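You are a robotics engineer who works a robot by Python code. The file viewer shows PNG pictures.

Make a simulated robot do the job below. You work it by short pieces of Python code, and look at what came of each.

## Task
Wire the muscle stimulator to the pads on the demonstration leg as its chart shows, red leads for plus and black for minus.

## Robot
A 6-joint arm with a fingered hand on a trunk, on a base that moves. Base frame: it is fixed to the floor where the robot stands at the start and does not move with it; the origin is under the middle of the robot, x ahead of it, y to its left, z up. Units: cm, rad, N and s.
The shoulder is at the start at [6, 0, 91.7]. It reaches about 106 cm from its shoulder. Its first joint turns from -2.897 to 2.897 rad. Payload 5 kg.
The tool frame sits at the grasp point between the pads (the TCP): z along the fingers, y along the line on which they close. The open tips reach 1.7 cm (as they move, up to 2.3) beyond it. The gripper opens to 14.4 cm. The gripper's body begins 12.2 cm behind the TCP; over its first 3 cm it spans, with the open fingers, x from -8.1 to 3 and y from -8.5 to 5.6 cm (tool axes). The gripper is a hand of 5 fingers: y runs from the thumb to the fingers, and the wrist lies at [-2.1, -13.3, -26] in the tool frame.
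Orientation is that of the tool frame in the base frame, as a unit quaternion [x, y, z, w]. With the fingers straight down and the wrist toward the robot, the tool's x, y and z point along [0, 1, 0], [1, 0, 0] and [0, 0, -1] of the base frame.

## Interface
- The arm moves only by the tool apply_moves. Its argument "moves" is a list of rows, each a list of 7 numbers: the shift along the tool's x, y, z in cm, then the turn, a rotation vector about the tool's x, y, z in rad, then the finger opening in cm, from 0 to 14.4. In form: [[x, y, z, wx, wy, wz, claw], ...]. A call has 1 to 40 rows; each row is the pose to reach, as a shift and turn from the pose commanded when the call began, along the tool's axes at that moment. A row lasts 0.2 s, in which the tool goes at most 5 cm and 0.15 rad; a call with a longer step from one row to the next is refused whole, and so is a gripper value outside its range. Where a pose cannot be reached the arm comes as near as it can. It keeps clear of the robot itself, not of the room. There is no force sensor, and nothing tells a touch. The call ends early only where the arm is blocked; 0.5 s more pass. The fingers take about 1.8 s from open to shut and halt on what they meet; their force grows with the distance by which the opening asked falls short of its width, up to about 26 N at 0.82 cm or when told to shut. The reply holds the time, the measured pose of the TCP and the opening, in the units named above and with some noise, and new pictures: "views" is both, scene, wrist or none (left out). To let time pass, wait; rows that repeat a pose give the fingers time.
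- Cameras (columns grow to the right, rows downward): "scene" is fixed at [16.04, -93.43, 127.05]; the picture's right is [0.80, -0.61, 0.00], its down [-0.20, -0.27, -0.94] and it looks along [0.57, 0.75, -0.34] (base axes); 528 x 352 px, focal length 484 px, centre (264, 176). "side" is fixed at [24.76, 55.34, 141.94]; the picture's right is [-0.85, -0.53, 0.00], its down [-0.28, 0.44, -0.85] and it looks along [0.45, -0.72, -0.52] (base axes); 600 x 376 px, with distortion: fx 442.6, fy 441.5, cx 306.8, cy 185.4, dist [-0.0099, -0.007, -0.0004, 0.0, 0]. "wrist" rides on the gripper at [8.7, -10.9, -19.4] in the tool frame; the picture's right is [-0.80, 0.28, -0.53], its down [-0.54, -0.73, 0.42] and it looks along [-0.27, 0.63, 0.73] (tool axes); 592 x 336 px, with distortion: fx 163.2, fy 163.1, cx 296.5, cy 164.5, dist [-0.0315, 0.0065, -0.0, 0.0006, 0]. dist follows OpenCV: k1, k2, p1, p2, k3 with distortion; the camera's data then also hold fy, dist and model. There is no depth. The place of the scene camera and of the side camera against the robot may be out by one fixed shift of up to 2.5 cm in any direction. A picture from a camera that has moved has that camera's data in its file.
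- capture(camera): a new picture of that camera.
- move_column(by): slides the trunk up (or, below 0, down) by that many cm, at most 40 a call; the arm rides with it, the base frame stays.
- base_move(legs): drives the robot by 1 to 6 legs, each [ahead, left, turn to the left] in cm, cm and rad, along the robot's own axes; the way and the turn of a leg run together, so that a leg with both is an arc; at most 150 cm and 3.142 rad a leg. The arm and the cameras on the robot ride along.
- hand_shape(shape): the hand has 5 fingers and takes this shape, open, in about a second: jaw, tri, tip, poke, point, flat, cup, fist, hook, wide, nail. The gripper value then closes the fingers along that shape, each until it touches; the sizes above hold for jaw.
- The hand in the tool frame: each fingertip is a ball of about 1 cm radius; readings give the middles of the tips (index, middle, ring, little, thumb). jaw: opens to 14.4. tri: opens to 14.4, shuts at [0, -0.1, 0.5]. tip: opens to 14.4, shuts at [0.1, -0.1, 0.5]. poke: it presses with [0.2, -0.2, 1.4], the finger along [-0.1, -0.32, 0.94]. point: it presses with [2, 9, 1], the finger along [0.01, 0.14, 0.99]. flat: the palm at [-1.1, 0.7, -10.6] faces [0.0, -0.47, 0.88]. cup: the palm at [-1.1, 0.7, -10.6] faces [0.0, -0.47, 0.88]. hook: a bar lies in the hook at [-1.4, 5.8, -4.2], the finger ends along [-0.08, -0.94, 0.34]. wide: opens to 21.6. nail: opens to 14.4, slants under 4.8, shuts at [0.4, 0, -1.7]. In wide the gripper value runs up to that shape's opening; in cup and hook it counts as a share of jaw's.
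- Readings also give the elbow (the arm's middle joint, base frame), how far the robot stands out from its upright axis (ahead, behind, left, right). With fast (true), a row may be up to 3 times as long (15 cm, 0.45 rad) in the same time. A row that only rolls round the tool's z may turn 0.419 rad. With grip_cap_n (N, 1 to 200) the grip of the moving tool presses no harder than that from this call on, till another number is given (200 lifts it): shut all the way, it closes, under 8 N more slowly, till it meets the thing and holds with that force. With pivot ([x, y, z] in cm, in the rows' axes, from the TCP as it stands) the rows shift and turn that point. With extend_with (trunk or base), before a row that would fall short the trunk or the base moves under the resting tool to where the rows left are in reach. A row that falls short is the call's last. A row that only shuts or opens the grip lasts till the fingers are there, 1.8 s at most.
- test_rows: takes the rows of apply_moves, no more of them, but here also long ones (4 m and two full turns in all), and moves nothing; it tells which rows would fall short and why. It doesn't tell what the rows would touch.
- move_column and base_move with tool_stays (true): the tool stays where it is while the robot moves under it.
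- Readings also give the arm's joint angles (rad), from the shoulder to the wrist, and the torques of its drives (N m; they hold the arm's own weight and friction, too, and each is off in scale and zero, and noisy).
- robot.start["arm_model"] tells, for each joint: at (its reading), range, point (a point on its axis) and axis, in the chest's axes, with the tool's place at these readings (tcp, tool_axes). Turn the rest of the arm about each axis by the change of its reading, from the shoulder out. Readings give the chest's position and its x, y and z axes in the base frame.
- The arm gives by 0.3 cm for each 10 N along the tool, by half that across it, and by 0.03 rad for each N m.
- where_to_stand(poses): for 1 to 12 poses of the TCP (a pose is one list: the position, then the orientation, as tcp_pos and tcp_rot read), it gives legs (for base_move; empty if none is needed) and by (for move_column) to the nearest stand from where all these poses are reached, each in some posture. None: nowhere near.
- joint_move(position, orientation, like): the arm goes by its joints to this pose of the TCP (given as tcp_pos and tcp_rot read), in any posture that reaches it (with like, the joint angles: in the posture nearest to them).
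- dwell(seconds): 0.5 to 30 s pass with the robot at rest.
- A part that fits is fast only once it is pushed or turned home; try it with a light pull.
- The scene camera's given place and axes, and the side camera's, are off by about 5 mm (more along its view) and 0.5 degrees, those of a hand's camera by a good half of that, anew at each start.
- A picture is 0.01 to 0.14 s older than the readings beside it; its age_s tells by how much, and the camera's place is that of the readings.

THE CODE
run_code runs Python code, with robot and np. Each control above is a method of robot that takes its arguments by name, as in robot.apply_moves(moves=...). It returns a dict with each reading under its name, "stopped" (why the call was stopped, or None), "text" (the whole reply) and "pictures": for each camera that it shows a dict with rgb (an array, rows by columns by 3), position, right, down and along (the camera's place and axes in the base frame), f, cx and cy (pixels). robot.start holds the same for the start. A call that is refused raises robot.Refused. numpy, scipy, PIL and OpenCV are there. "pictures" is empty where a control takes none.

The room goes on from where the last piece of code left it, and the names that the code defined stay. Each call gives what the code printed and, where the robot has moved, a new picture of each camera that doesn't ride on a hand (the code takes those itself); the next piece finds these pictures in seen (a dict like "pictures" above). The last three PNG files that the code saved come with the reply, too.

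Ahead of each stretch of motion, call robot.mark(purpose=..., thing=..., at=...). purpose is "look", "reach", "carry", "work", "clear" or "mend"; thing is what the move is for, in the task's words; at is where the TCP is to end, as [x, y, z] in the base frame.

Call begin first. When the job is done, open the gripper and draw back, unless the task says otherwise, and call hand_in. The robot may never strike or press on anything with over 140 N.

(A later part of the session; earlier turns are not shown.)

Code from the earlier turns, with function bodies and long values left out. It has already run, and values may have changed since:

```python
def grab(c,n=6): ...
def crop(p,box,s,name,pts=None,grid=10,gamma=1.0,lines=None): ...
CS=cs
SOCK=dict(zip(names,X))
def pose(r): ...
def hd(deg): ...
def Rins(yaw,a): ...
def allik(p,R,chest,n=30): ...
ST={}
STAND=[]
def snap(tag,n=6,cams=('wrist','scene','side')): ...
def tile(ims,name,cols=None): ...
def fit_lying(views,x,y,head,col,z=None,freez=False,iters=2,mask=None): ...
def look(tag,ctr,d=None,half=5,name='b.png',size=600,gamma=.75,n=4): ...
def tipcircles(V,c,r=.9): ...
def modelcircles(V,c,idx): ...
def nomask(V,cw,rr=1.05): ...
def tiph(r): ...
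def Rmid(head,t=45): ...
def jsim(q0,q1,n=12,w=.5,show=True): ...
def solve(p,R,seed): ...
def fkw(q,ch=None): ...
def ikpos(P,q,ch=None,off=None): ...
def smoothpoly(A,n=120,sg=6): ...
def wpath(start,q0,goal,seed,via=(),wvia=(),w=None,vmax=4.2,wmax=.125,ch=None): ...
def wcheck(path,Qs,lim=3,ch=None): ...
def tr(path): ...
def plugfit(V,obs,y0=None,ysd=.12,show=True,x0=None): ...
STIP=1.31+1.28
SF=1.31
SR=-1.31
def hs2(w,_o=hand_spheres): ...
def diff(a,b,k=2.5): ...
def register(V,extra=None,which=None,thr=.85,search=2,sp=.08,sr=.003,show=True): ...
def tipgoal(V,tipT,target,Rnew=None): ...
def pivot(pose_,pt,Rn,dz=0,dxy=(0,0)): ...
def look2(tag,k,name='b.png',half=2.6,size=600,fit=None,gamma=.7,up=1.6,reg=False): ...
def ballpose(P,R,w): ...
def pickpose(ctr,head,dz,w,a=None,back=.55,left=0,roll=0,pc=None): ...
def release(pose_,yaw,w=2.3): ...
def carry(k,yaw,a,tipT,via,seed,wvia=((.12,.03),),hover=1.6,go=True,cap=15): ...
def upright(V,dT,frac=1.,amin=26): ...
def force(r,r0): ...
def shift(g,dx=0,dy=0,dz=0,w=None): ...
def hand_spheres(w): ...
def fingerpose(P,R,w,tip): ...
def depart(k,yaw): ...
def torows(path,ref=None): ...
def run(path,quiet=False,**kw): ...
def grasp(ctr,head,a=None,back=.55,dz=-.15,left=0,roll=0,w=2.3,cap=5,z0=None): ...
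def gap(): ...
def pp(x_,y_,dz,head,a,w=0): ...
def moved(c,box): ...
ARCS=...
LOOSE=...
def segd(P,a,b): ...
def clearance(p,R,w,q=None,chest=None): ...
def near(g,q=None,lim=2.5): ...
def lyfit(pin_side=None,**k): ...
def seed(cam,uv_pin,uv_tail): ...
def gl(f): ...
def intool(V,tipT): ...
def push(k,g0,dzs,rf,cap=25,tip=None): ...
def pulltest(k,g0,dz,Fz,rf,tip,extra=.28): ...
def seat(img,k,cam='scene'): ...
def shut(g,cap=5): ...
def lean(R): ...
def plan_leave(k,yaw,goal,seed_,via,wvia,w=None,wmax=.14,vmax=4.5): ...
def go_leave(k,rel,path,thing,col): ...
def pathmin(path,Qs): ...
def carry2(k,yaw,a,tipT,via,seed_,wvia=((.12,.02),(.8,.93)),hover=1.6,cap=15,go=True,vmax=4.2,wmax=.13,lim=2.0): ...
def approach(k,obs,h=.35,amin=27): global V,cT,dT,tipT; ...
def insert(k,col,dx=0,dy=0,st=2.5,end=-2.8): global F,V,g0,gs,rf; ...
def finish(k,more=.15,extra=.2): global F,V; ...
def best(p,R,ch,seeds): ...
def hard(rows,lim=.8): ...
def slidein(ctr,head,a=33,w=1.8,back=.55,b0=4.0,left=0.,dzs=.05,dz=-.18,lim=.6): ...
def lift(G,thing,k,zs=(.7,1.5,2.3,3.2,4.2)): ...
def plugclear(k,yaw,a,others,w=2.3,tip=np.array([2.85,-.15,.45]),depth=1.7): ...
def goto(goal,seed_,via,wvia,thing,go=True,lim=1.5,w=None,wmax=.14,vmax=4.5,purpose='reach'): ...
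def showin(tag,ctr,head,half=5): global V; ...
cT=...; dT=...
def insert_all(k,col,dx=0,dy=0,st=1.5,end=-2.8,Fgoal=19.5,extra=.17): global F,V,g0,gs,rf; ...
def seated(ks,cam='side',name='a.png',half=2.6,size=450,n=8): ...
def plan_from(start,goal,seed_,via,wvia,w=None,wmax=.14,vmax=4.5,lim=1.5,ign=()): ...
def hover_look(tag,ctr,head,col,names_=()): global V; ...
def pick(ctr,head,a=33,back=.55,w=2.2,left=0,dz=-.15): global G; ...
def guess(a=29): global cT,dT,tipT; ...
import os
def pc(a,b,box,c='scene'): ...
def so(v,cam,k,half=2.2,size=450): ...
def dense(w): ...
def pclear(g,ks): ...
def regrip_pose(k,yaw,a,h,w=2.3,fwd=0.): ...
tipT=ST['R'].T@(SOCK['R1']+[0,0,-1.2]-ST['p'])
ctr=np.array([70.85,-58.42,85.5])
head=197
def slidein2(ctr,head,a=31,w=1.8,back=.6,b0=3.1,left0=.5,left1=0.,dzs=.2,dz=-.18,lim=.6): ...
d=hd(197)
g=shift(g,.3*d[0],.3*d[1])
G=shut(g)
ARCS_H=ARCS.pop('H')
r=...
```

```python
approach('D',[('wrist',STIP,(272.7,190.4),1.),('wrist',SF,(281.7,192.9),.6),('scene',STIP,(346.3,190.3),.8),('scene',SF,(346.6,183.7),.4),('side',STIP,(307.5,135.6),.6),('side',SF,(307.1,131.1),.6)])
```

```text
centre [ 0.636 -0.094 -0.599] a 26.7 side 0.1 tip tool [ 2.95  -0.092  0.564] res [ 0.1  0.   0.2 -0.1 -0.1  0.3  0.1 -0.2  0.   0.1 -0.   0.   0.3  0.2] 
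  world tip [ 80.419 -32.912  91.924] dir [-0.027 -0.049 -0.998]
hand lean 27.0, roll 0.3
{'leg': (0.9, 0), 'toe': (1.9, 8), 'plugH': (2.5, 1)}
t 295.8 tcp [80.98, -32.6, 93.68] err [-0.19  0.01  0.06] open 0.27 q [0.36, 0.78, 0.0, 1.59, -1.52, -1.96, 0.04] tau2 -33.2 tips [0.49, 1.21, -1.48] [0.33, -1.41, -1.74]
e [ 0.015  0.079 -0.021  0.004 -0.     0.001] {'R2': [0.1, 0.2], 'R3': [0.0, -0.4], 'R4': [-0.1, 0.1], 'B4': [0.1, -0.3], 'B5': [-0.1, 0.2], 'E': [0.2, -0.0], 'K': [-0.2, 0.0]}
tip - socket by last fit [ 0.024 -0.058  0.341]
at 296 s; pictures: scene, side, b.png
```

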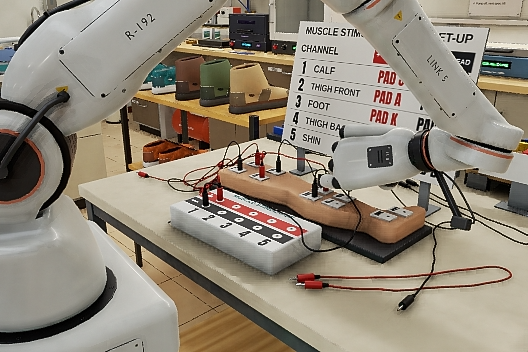

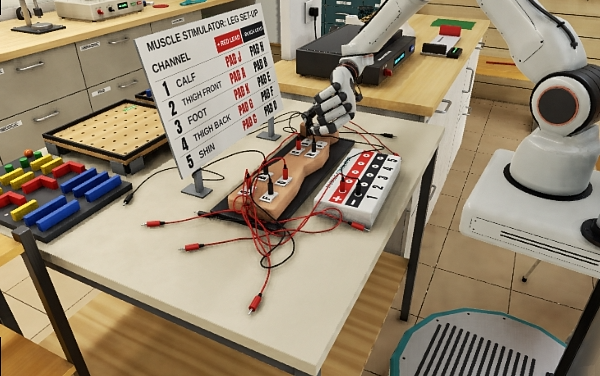

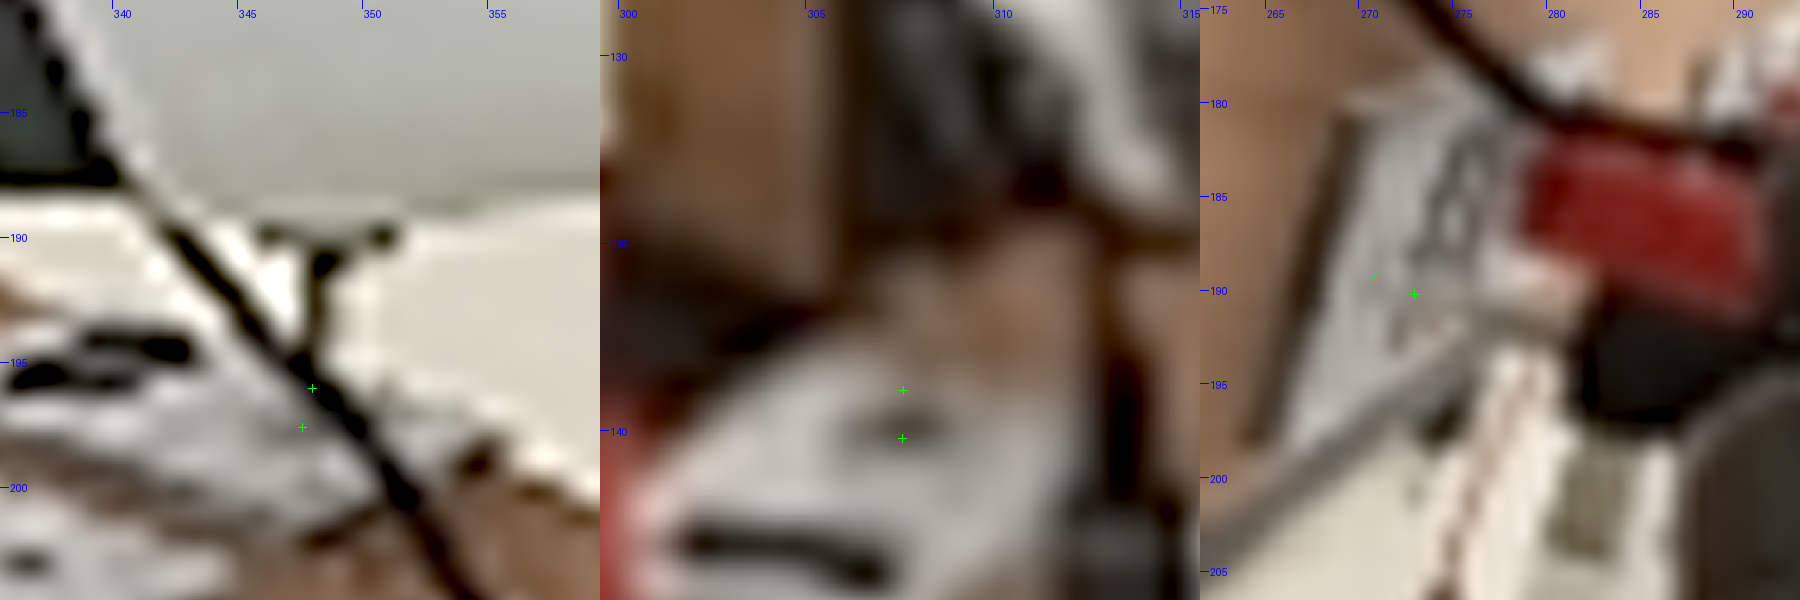

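```python
def pulltest(k,g0,dz,Fz,rf,tip,extra=None):
    n=dz+Fz/31
    r=run([shift(g0,dz=n),shift(g0,dz=n+.12)],quiet=True); F=force(r,rf); z=n+.12
    if F[2]>-2:
        z+=min(.3,(F[2]+3.8)/24); r=run([shift(g0,dz=z)],quiet=True); F=force(r,rf)
    p,R=pose(r); print('pull F',F.round(1),'tip-sock',(p+R@tip-SOCK[k]).round(2),'gap %.2f'%gap())
    ST['neutral']=shift(g0,dz=z+min(0,F[2])/24-.03); return F
insert_all('D','black',dx=-.03,dy=.07,st=2.5,end=-2.75)
```

```text
lean of plug 0.6 deg
first F [ 0.8 -0.8  2.5] [ 0.01 -0.19 -0.45]
dz -2.75 F [-1.   1.2 19.7] tip-sock [ 0.02 -0.31 -1.7 ] tiph-sock [1.49 2.11] gap 2.51
pull F [ 0.6 -1.4 -2.6] tip-sock [ 0.03 -0.05 -1.44] gap 2.59
at 300 s; pictures: scene, side, b.png
```

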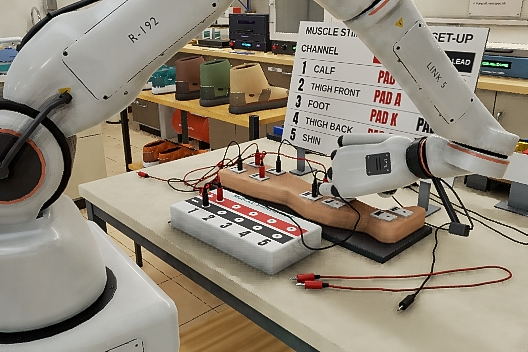

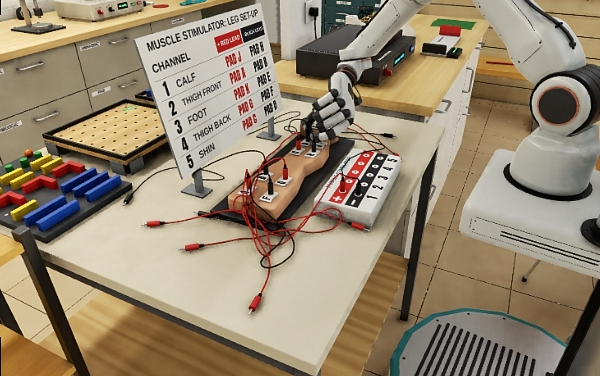

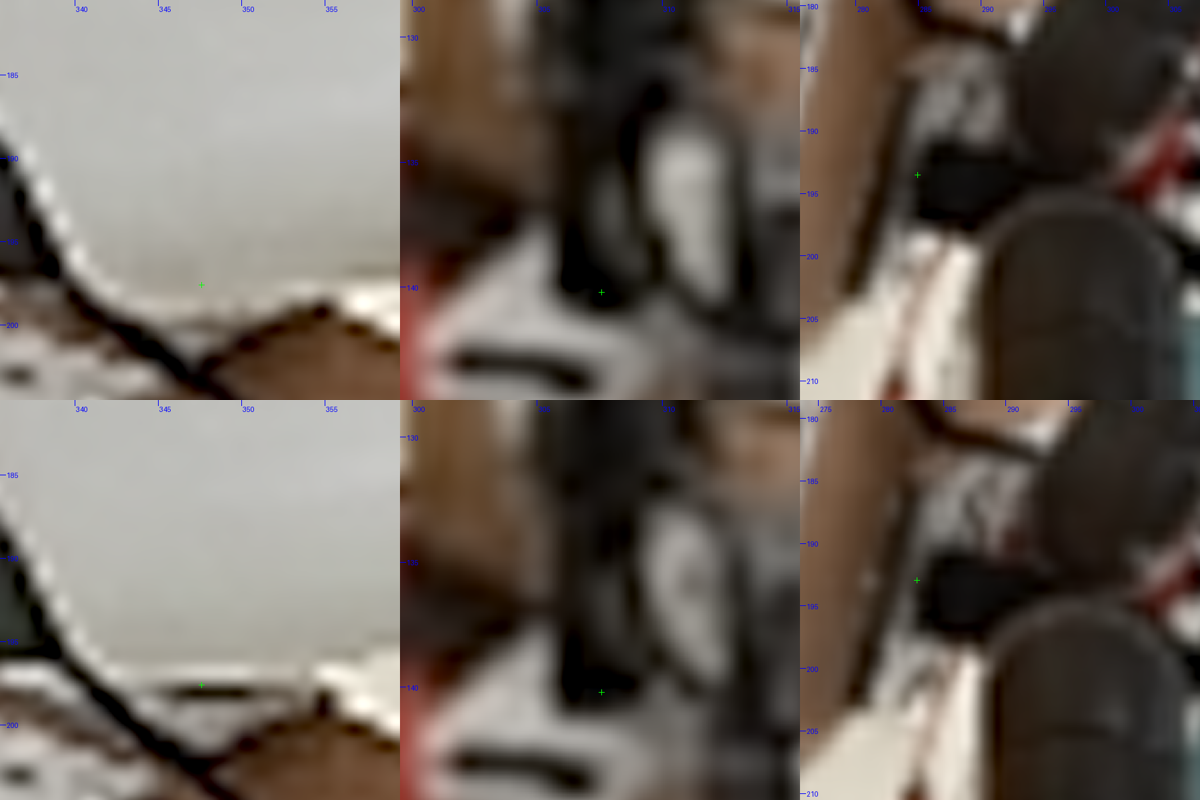

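```python
STAND.append('D'); ARCS['D']=[(80.6,-33.2,94),(81.5,-34,96.5),(86,-38,96),(91,-44,90)]; ARCS['H']=ARCS_H
Sd=grab('side',10); Sc=grab('scene',10)
crop(Sd,(130,150,390,320),6,'a.png',gamma=.85)
crop(Sc,(125,130,300,230),8,'b.png',gamma=.85)
```

```text
at 300 s; pictures: a.png, b.png
```

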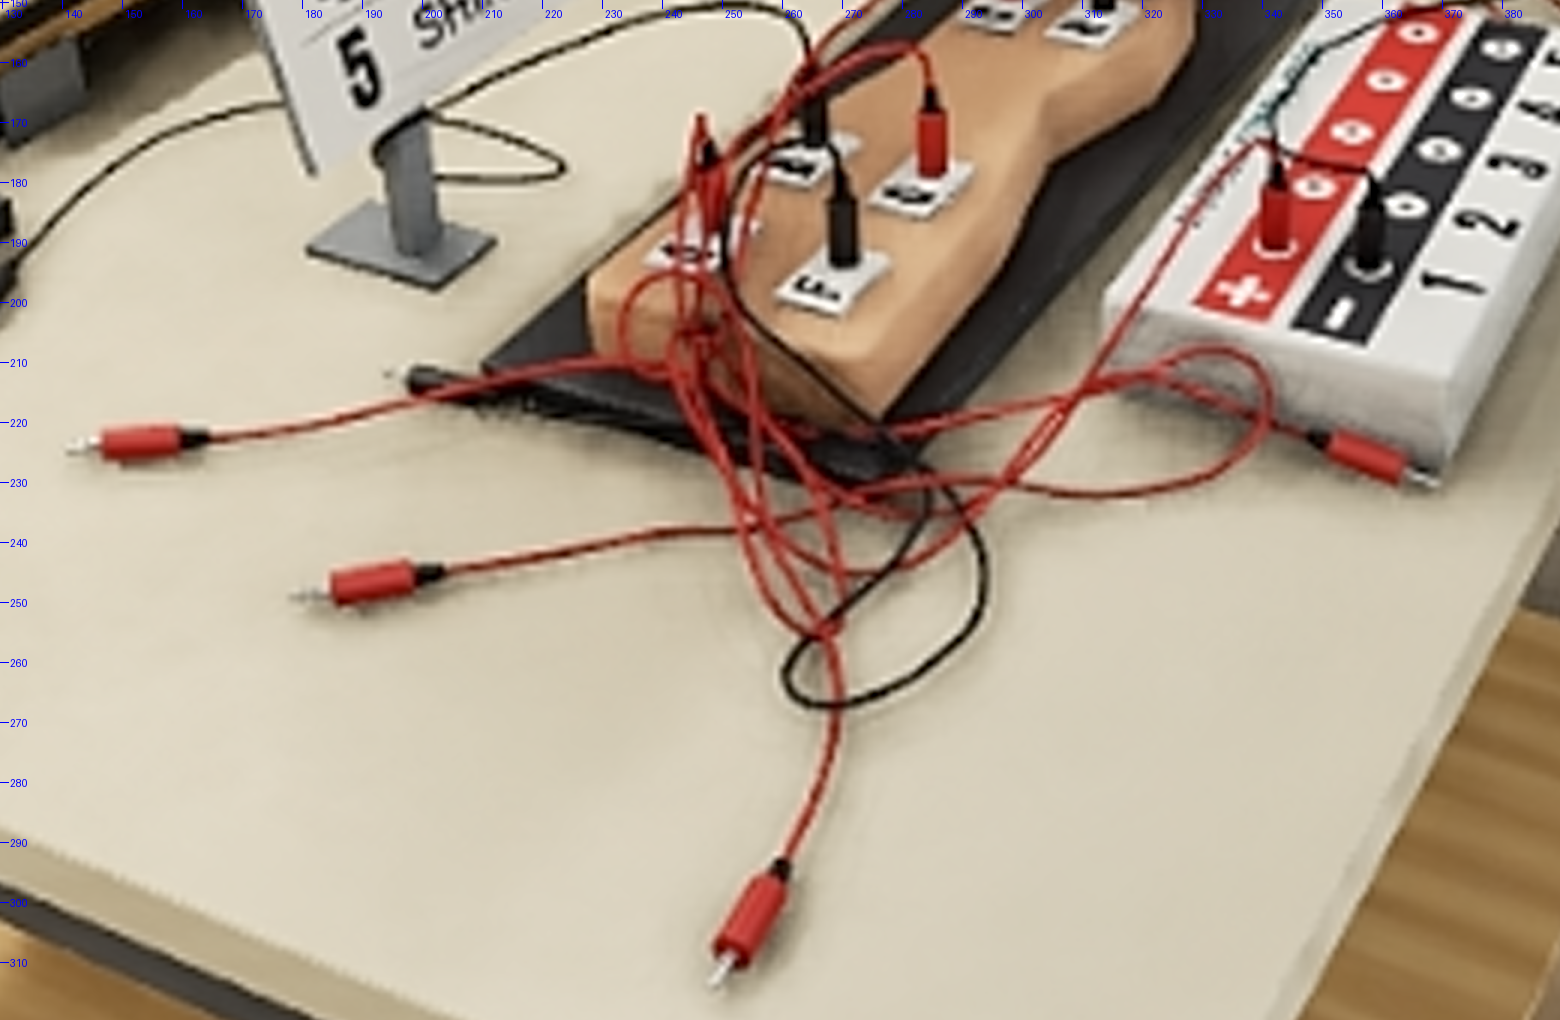

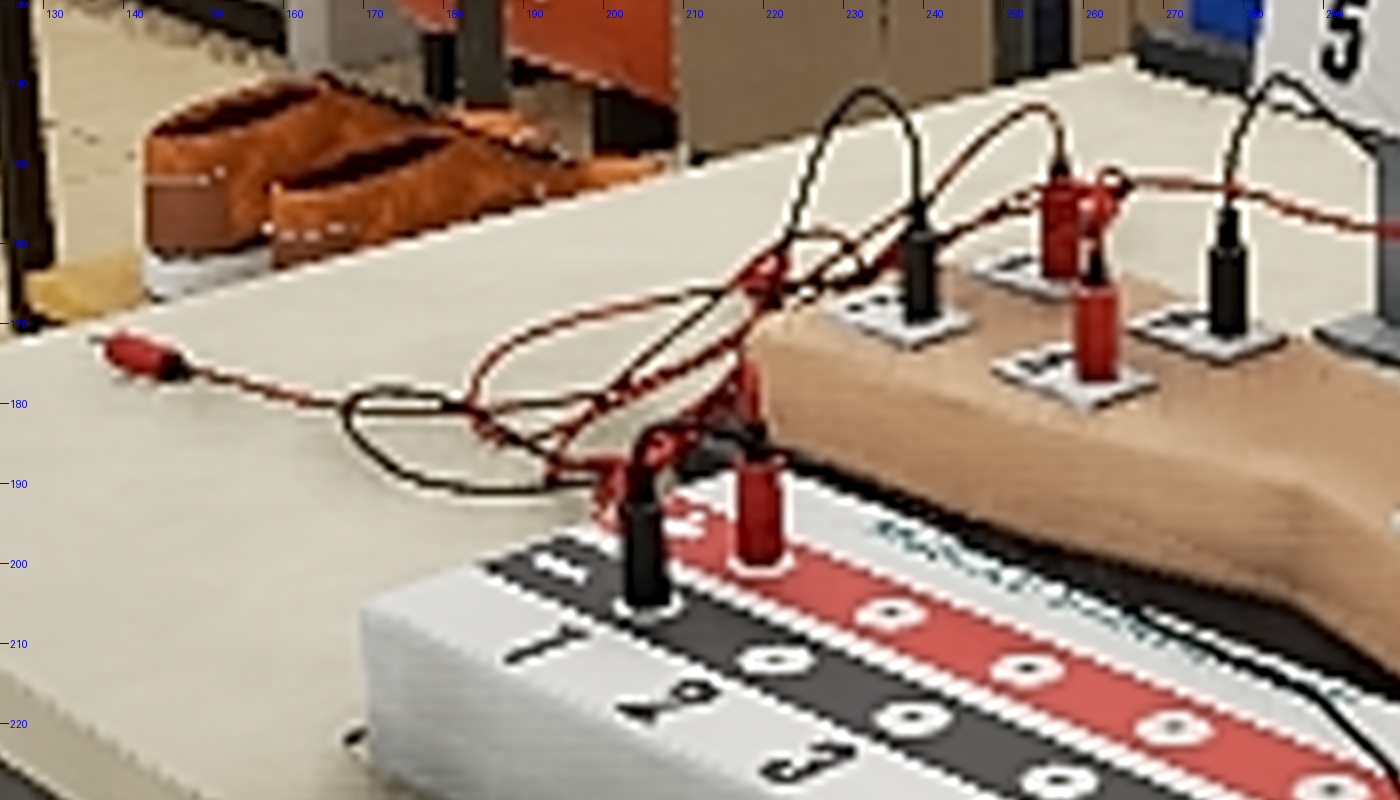

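```python
for nm,pin,tl in [('RC1',(178,249.3),(203.5,245)),('RA2',(140.5,224.3),(164.5,222.5)),('RB1',(248,314),(260.5,293)),('RD2',(369.5,230.3),(347.5,222.3))]:
    s1=seed(CS['side'],pin,tl); o=fit_lying([(Sd,CS['side'])],*s1[0],s1[1],'r',iters=3); print(nm,np.round(s1[0],2),round(s1[1]),o[0].round(2),round(o[1],1),round(o[2],2)); LOOSE[nm]=(list(o[0]),o[1])
LOOSE['KA2']=([86,1,85.5],14)
ARCS['tangle']=[(64,4,89),(70,2,91),(76,-1,94)]
for nm in ('RC1','RA2','RB1'):
    g=pickpose(LOOSE[nm][0],LOOSE[nm][1],-.15,2.0,a=32); print(nm,near(g,None,2.5),[s.round(2).tolist() for s in allik(g[0],g[1],ST['chest'],30)])
for k,yaw in (('R2',57),('R4',45),('R3',85)):
    Ri=Rins(yaw,29); p=SOCK[k]-Ri@tipT; print(k,[s.round(2).tolist() for s in allik(p,Ri,ST['chest'],30)],near((p-[0,0,1.6],Ri,2.3),None,2.5))
```

```text
RC1 [79.75 11.2 ] 49 [79.61 11.17 85.51] 46.3 0.18
RA2 [92.27  9.84] 41 [92.02  9.88 85.51] 39.2 0.15
RB1 [60.16 16.27] 103 [60.08 16.29 85.51] 103.3 0.18
RD2 [ 54.98 -12.42] 179 [ 55.3  -12.43  85.51] 180.3 0.21
RC1 {'plate': (1.2, 14), 'leg': (2.2, 21), 'arcA': (-0.2, 21), 'arcF': (-0.7, 22), 'arcG': (-1.3, 21), 'arcC': (-0.6, 21), 'arctangle': (-0.6, 22), 'RC1': (0.5, 6)} [[-0.93, 0.81, 0.0, 1.6, 2.09, -0.87, -0.03], [-0.93, 0.81, 0.0, 1.6, -1.5, 0.87, 2.66]]
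RA2 {'plate': (-0.0, 14), 'leg': (2.0, 22), 'chart': (2.2, 4), 'KA2': (-0.2, 14), 'RA2': (0.5, 6)} [[-0.8, 1.03, 0.0, 1.18, -1.34, 0.95, 2.37], [-0.8, 1.03, 0.0, 1.18, 2.3, -0.95, -0.27]]
RB1 {'arctangle': (0.8, 21), 'RB1': (0.5, 6)} [[-0.94, 0.55, 0.0, 2.1, -3.04, 0.39, -2.57], [-0.94, 0.55, 0.0, 2.1, 0.3, -0.39, 0.77]]
R2 [[0.22, 0.42, 0.0, 2.28, 0.6, 1.62, 1.83], [0.22, 0.42, 0.0, 2.28, -1.57, -1.62, -0.35]] {'stim': (0.7, 0), 'plugR1': (2.5, 0), 'plugB1': (1.8, 1), 'arcB1': (0.2, 8)}
R4 [[0.46, 0.41, 0.0, 2.3, 0.58, 1.63, 1.81], [0.46, 0.41, 0.0, 2.3, -1.59, -1.63, -0.36]] {'stim': (0.7, 0), 'arcB1': (0.2, 8)}
R3 [[0.2, 0.64, 0.0, 1.88, 0.0, 2.03, 1.62], [0.2, 0.64, 0.0, 1.88, -1.78, -2.03, -0.16]] {'stim': (0.7, 0), 'leg': (2.0, 27), 'arcB1': (-0.4, 7), 'arcH': (0.6, 27)}
at 300 s; pictures: none, as the robot has not moved
```

```python
ctr=np.array([79.68,11.18,85.5]); head=44
goal=pickpose(ctr,head,2.6,2.1,a=30); print(near(shift(goal,dz=-2.7),None,2.5))
rel=[ST['neutral']]+release(ST['neutral'],56)
path=plan_from(rel[-1],goal,[-0.93,0.81,0,1.6,-1.5,0.87,2.66],[(.12,(78.5,-35.5,101)),(.35,(76,-24,108)),(.62,(77,-3,108)),(.85,(80,11,98))],((.1,.02),(.86,.97)),lim=1.5,ign=('arcH','arcD'))
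if path: print(len(path)); tr(rel+path)
```

```text
{'plate': (1.5, 14), 'arcA': (0.1, 21), 'arcF': (-0.1, 22), 'arcG': (-1.3, 21), 'arcC': (-1.1, 21), 'arctangle': (0.0, 22), 'RC1': (0.5, 6)}
rows 28 margin [1.93 1.28 0.36 1.3  0.94 0.5 ] q6 [-1.92  0.95] qend [-0.94  0.78  0.    1.56 -1.4   0.95  2.5 ]
  near: {'table': (2.74, 0, 27), 'plate': (3.28, 16, 27), 'leg': (3.25, 21, 27), 'plugD': (2.28, 0, 0), 'arcA': (1.31, 21, 27), 'arcF': (0.77, 21, 27), 'arcG': (-1.02, 14, 27), 'arcC': (-0.52, 14, 26), 'arctangle': (0.26, 21, 27), 'arcD': (1.52, 6, 0), 'arcH': (0.2, 18, 0), 'RC1': (2.33, 0, 27)}
BAD {'arcG': np.float64(-1.0)}
at 300 s; pictures: none, as the robot has not moved
```

```python
ARCS['G']=[(74.5,-13.8,94),(75,-12.5,96),(75.5,-8,95.5),(74,-2,93),(70,2,90)]
ARCS['C']=[(79.95,-27.7,94),(79.8,-26.5,95.5),(78.5,-20,95),(77,-12,95),(75,-3,93),(70,1,90)]
path=plan_from(rel[-1],goal,[-0.93,0.81,0,1.6,-1.5,0.87,2.66],[(.12,(78.5,-35.5,101)),(.35,(76,-24,108)),(.62,(77,-3,108)),(.85,(81.5,12.5,98))],((.1,.02),(.86,.97)),lim=1.5,ign=('arcH','arcD'))
if path and tr(rel+path):
    r=go_leave('pad D',rel,path,'free red plug of pad A','black')
    hover_look('RC1 hover',ctr,47,'r')
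```

```text
rows 29 margin [1.93 1.28 0.36 1.3  0.94 0.5 ] q6 [-1.93  0.95] qend [-0.94  0.78  0.    1.56 -1.4   0.95  2.5 ]
  near: {'table': (2.74, 0, 28), 'plate': (3.28, 16, 28), 'leg': (3.25, 21, 28), 'plugD': (2.24, 0, 0), 'arcA': (1.31, 21, 28), 'arcF': (0.77, 21, 28), 'arcG': (1.43, 21, 28), 'arcC': (2.02, 21, 28), 'arctangle': (0.26, 21, 28), 'arcD': (1.54, 6, 0), 'arcH': (0.14, 18, 0), 'RC1': (2.33, 0, 28)}
every row is in reach
gap 4.49
t 308.6 tcp [79.57, 11.14, 87.32] err [-0.12  0.03  0.06] open 2.2 q [-0.94, 0.77, 0.0, 1.57, -1.4, 0.95, 2.51] tau2 -35.4 tips [0.39, 2.18, -1.53] [0.29, -2.23, -1.69]
wrist fit (array([79.69 , 11.181, 85.509]), np.float64(48.84793010314569), np.float64(0.12265064560010266))
at 309 s; pictures: scene, side, b.png
```

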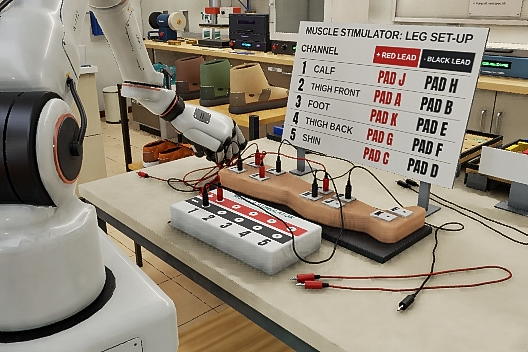

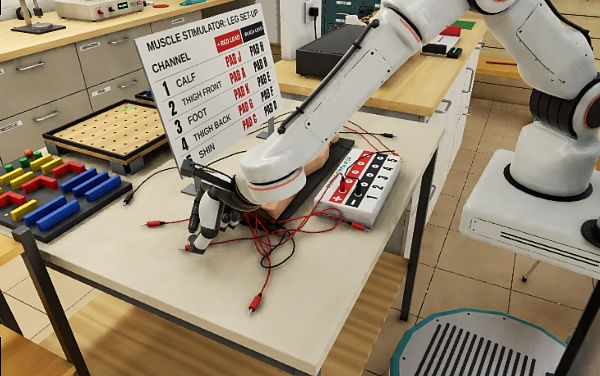

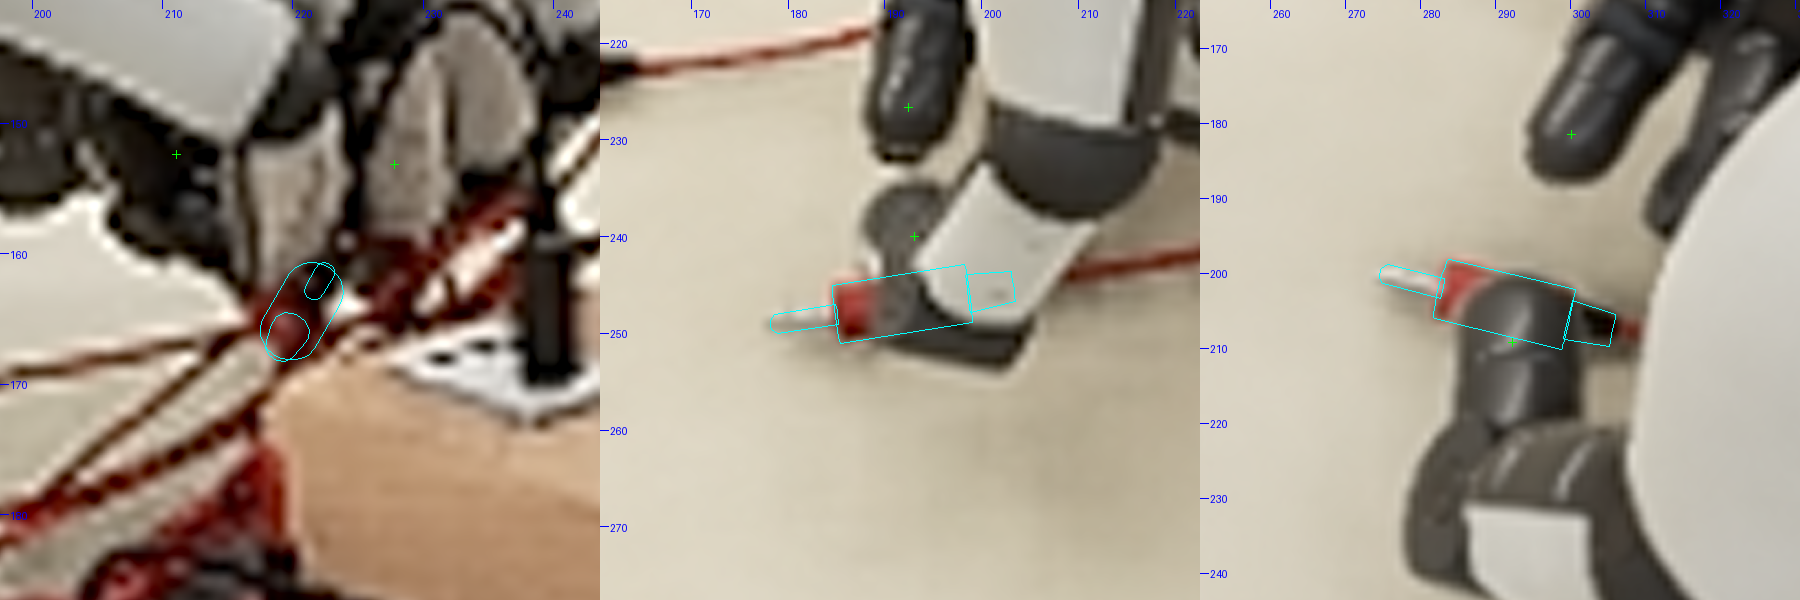

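```python
ctr=np.array([79.69,11.18,85.5]); head=46
if pick(ctr,head,a=30.5,w=2.1):
    lift(G,'red plug to stimulator channel 2 plus','R2',zs=(.7,1.5,2.3,3.3,4.6,6))
V=snap('RC1 lifted',4)
tile([crop(V['side'],(130,150,390,320),4,None,gamma=.85,grid=20),crop(V['wrist'],(240,140,400,310),4,None,gamma=.8,grid=20)],'a.png')
```

```text
down [86.194 86.383] F [0.2 0.4 2. ]
shut [86.17  86.303] F [0.1 1.4 1.8] gap 3.02 [ 0.53  1.3  -1.45] [ 0.29 -1.72 -1.75] 0.91
at 311 s; pictures: scene, side
```

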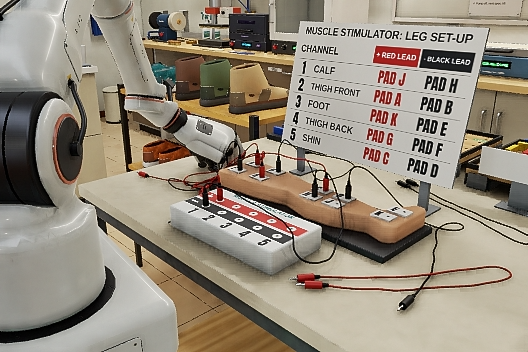

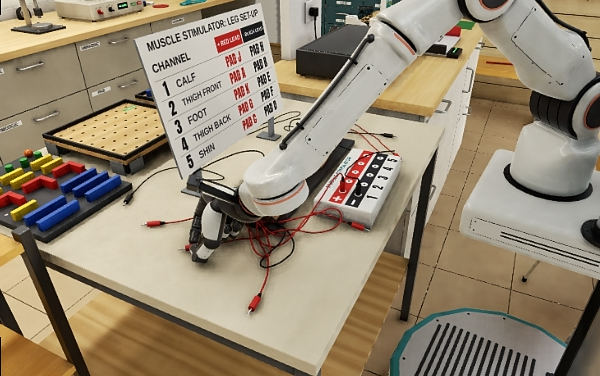

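```python
V=look('RC1 shut',ctr,hd(head),half=4,name='c.png'); print(ST['r']['fingertips'])
```

```text
[[0.53, 1.3, -1.45], [-1.17, -0.51, -6.69], [-3.47, -0.98, -7.76], [-5.1, -1.07, -8.75], [0.29, -1.72, -1.75]]
at 311 s; pictures: c.png
```

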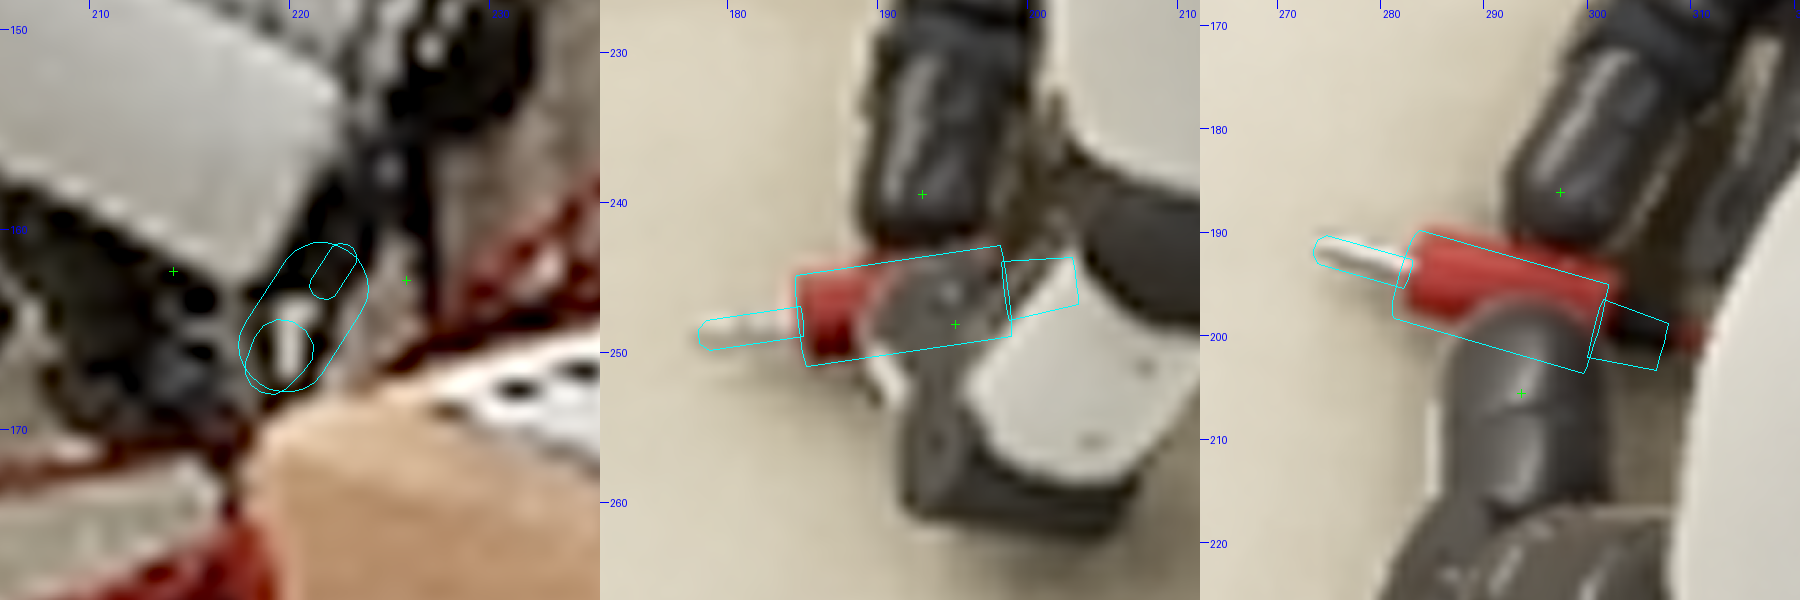

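```python
r=run([G],quiet=True,grip_cap_n=9); print(gap())
if 2.4<gap()<3.05:
    lift(G,'red plug to stimulator channel 2 plus','R2',zs=(.7,1.5,2.3,3.3,4.6,6))
V=snap('RC1 lifted',4)
tile([crop(V['side'],(130,150,390,320),4,None,gamma=.85,grid=20),crop(V['wrist'],(240,140,400,310),4,None,gamma=.8,grid=20)],'b.png')
```

```text
2.73
t 312.9 tcp [79.68, 11.14, 90.5] err [-0.1   0.03 -0.02] open 0.16 q [-0.93, 0.7, 0.0, 1.6, -1.39, 0.93, 2.46] tau2 -34.0 tips [0.51, 1.01, -1.52] [0.23, -1.6, -1.68]
gap 2.6100000000000003
at 313 s; pictures: scene, side
```

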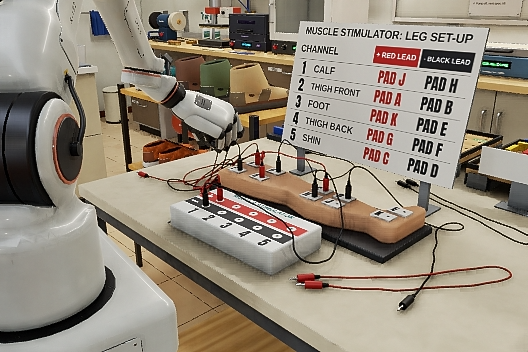

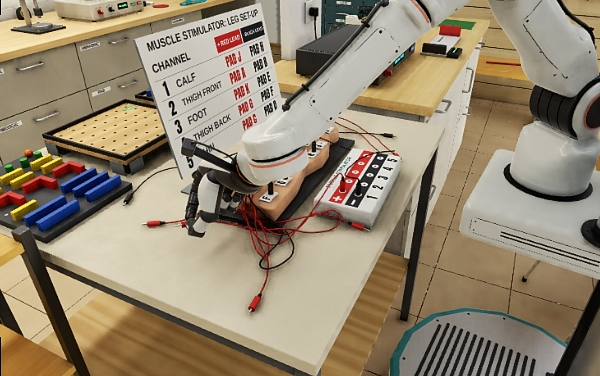

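```python
print(os.getcwd(),[(f,os.path.getsize(f)) for f in os.listdir('.') if f.endswith('.png')])
crop(V['side'],(130,150,390,320),4,'a.png',gamma=.85,grid=20); crop(V['wrist'],(240,140,400,310),4,'c.png',gamma=.8,grid=20)
```

```text
/workdir/runs/start0 [('a.png', 939893), ('c.png', 631097), ('side0.png', 2052262), ('wrist0.png', 1660776), ('scene0.png', 1837678), ('b.png', 948228)]
at 313 s; pictures: a.png, c.png
```

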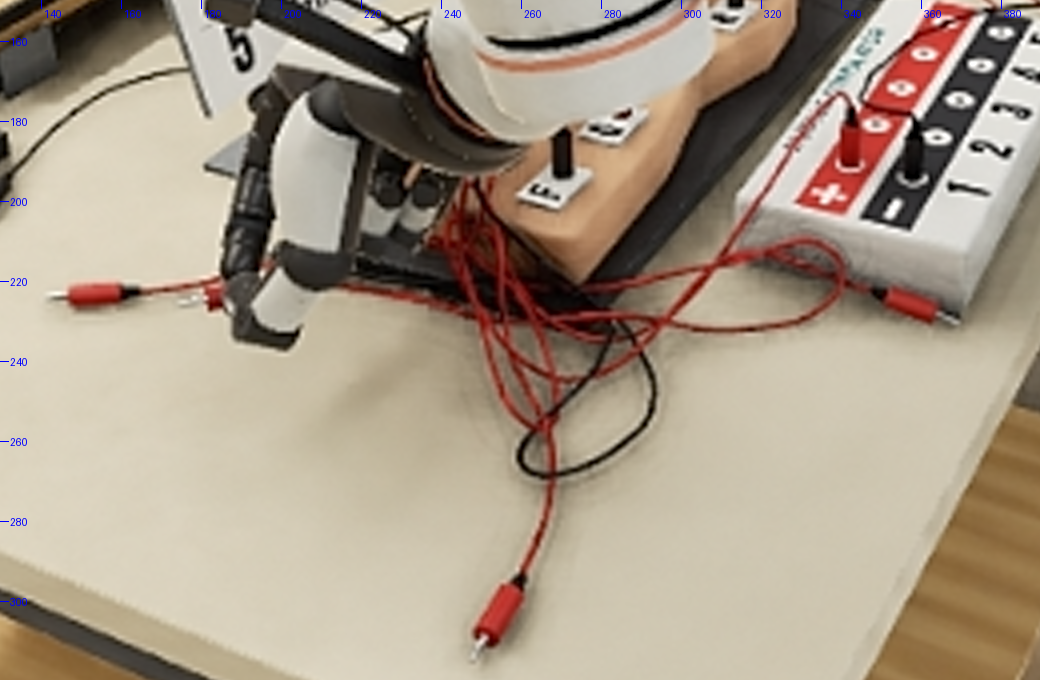

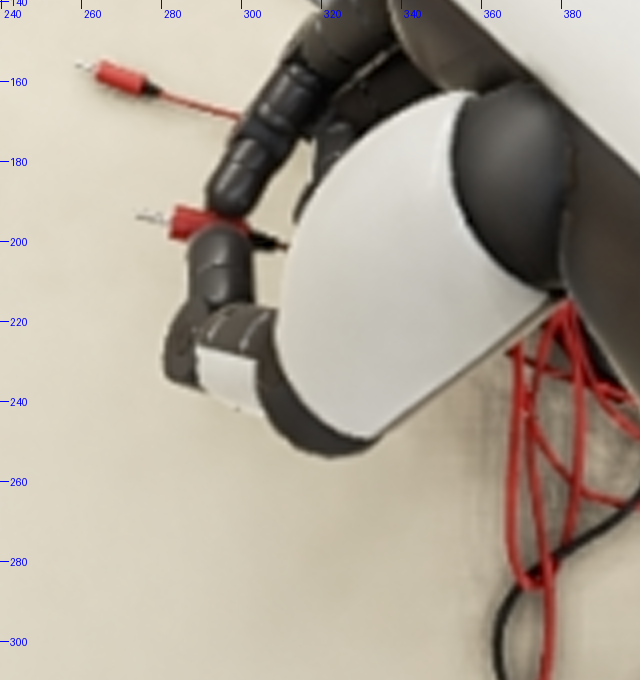

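```python
LOOSE.pop('RC1'); guess(26); ARCS_B1=ARCS.pop('B1')
r=carry2('R2',57,30,tipT,[(.15,(79.5,9,98)),(.42,(76,-1,103)),(.7,(69,-14,102.5)),(.9,(63.3,-20.8,97.5))],[0.22,0.42,0,2.28,0.6,1.62,1.83],wvia=((.1,.02),(.82,.95)))
if r: print(gap(),force(r,r).round(1)); V=look2('R2 hover','R2',fit=(cT,dT),up=1.9,half=3,reg=True)
```

```text
rows 26 margin [1.94 1.4  0.28 1.5  1.23 0.55] q6 [0.93 1.63] qend [0.22 0.38 0.   2.29 0.58 1.63 1.88]
  near: {'stim': (3.71, 0, 25), 'plugR1': (2.86, 0, 24), 'plugB1': (2.69, 1, 25), 'arcA': (2.51, 14, 0), 'arcF': (2.59, 21, 0), 'arcG': (3.05, 14, 0), 'arcC': (3.58, 14, 0), 'arctangle': (1.5, 14, 0), 'arcR1': (3.07, 0, 22)}
at depth {'stim': (0.5, 0), 'plugR1': (2.2, 0), 'plugB1': (1.5, 1)}
every row is in reach
t 319.1 tcp [62.8, -20.89, 93.87] err [-0.13 -0.14  0.08] open 0.1 q [0.21, 0.37, 0.0, 2.29, 0.59, 1.62, 1.88] tau2 -20.4 tips [0.53, 0.89, -1.49] [0.27, -1.53, -1.68]
2.42 [0. 0. 0.]
e [ 0.005  0.164 -0.13  -0.001 -0.    -0.   ] {'R2': [0.1, -0.1], 'R3': [-0.1, 0.0], 'R4': [-0.1, 0.0], 'B2': [0.0, -0.0], 'B3': [-0.1, -0.0], 'B4': [-0.2, 0.1], 'B5': [0.2, -0.0]}
tip - socket by last fit [-0.117  0.011  1.555]
at 319 s; pictures: scene, side, b.png
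```

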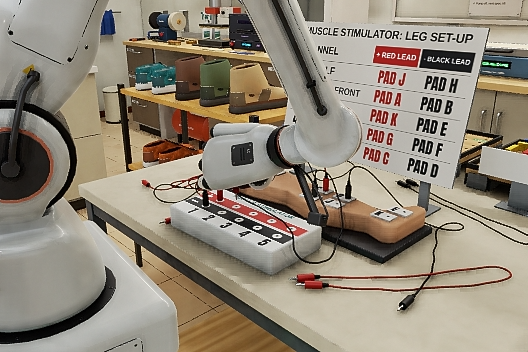

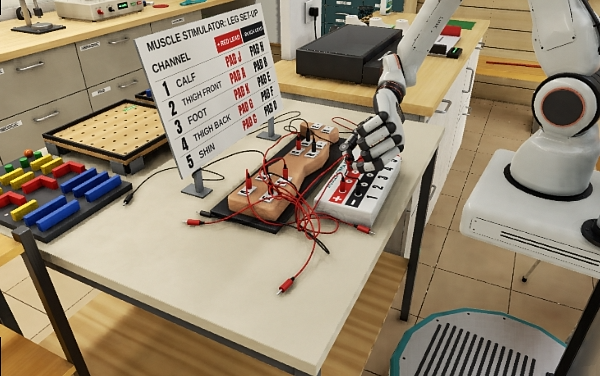

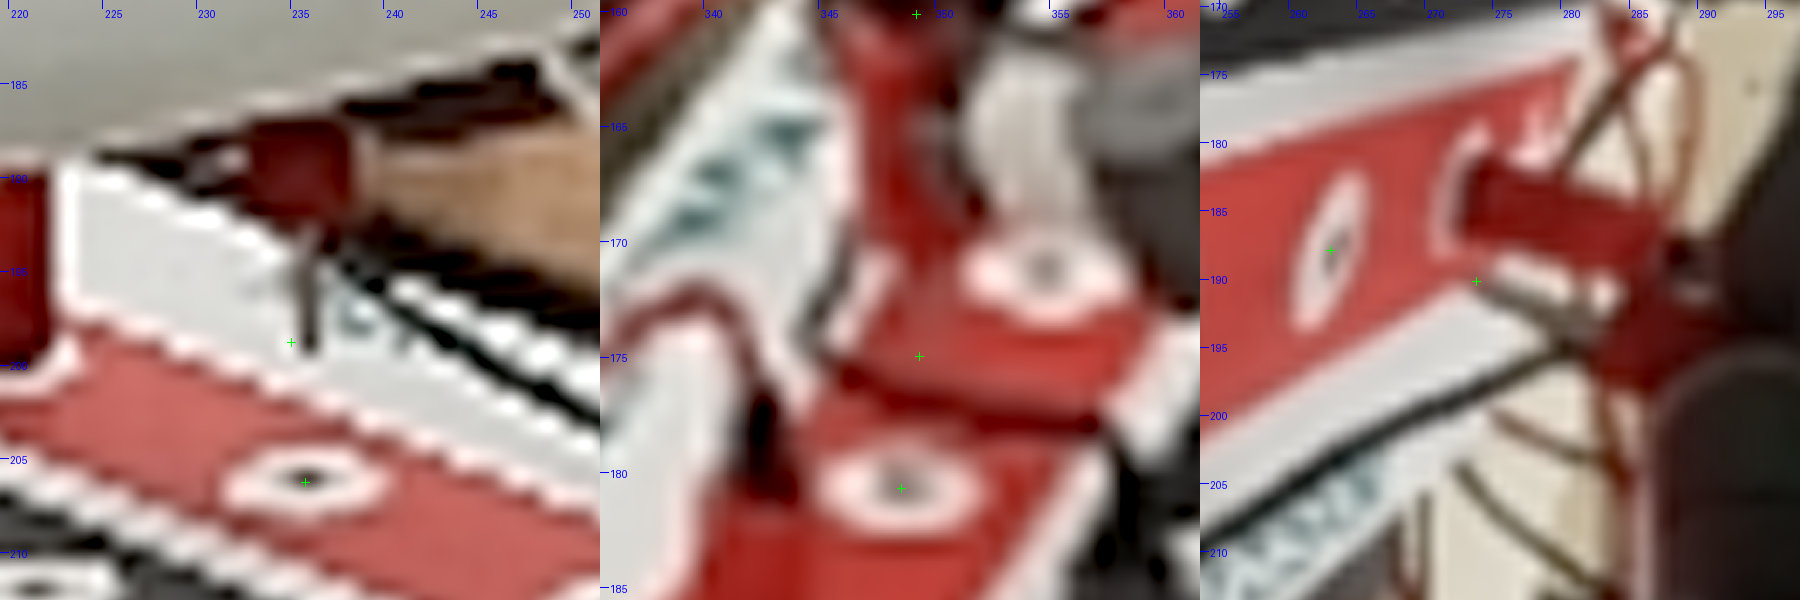

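```python
approach('R2',[('wrist',STIP,(273.8,190.5),.5),('wrist',SF,(282.7,194.0),.8),('scene',STIP,(236.1,199.4),.4),('scene',SF,(235.7,192.4),.4),('side',STIP,(350,174.5),1.),('side',SF,(349.4,170),.9),('side',SR,(348.2,160),1.)],amin=26)
```

```text
centre [ 0.559 -0.309 -0.789] a 19.2 side -0.5 tip tool [ 3.005 -0.333  0.061] res [ 0.1 -0.1 -0.5 -0.2 -0.4 -0.3 -0.1 -0.8  0.2 -0.1  0.  -0.3  0.  -0.4 -0.1  0.1] 
  world tip [ 62.302 -22.136  91.113] dir [-0.091 -0.168 -0.982]
hand lean 26.0, roll 0.8
{'stim': (0.8, 0), 'plugR1': (2.1, 0), 'plugB1': (1.4, 1)}
t 320.2 tcp [62.89, -20.54, 92.62] err [-0.08  0.07 -0.02] open 0.1 q [0.23, 0.44, 0.0, 2.29, 0.61, 1.66, 1.76] tau2 -22.0 tips [0.53, 0.89, -1.49] [0.27, -1.53, -1.68]
e [ 0.008  0.028 -0.043  0.001  0.    -0.002] {'R2': [0.1, -0.1], 'R3': [-0.0, 0.1], 'R4': [-0.0, -0.1], 'B2': [-0.0, 0.2], 'B3': [0.1, -0.0], 'B4': [-0.1, -0.0], 'B5': [0.1, -0.0]}
tip - socket by last fit [0.051 0.079 0.337]
at 320 s; pictures: scene, side, b.png
```

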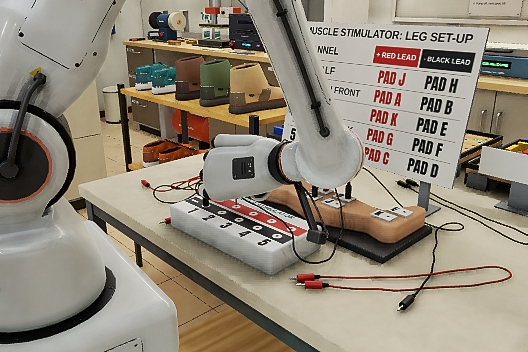

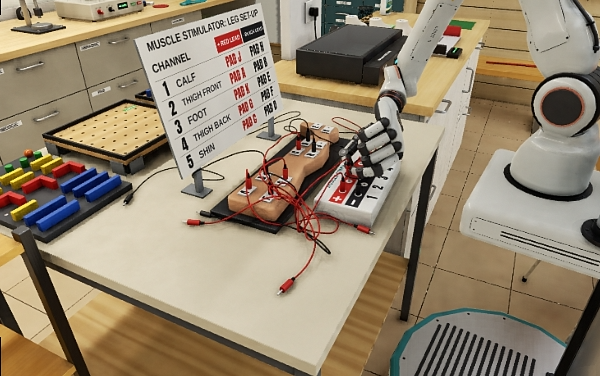

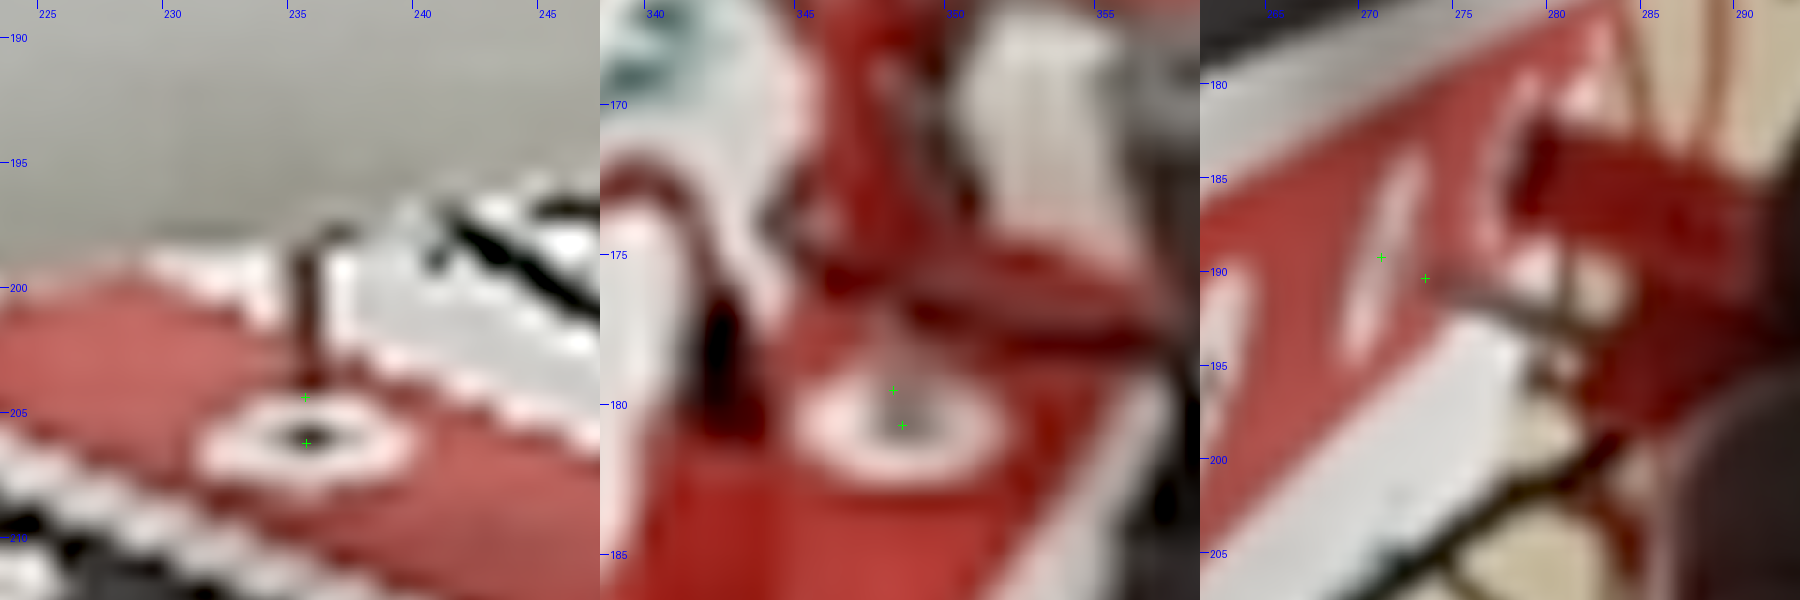

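```python
insert_all('R2','red',dy=-.03,st=4.5,end=-2.6)
```

```text
lean of plug 7.0 deg
first F [ 1.   1.7 -0.1] [-0.07 -0.15 -0.56]
dz -2.60 F [-1.1 -1.1 18.5] tip-sock [-0.11 -0.6  -1.76] tiph-sock [1.23 1.79] gap 2.60
pull F [ 0.1 -0.6 -5.7] tip-sock [-0.28 -0.52 -1.64] gap 2.50
at 323 s; pictures: scene, side, b.png
```

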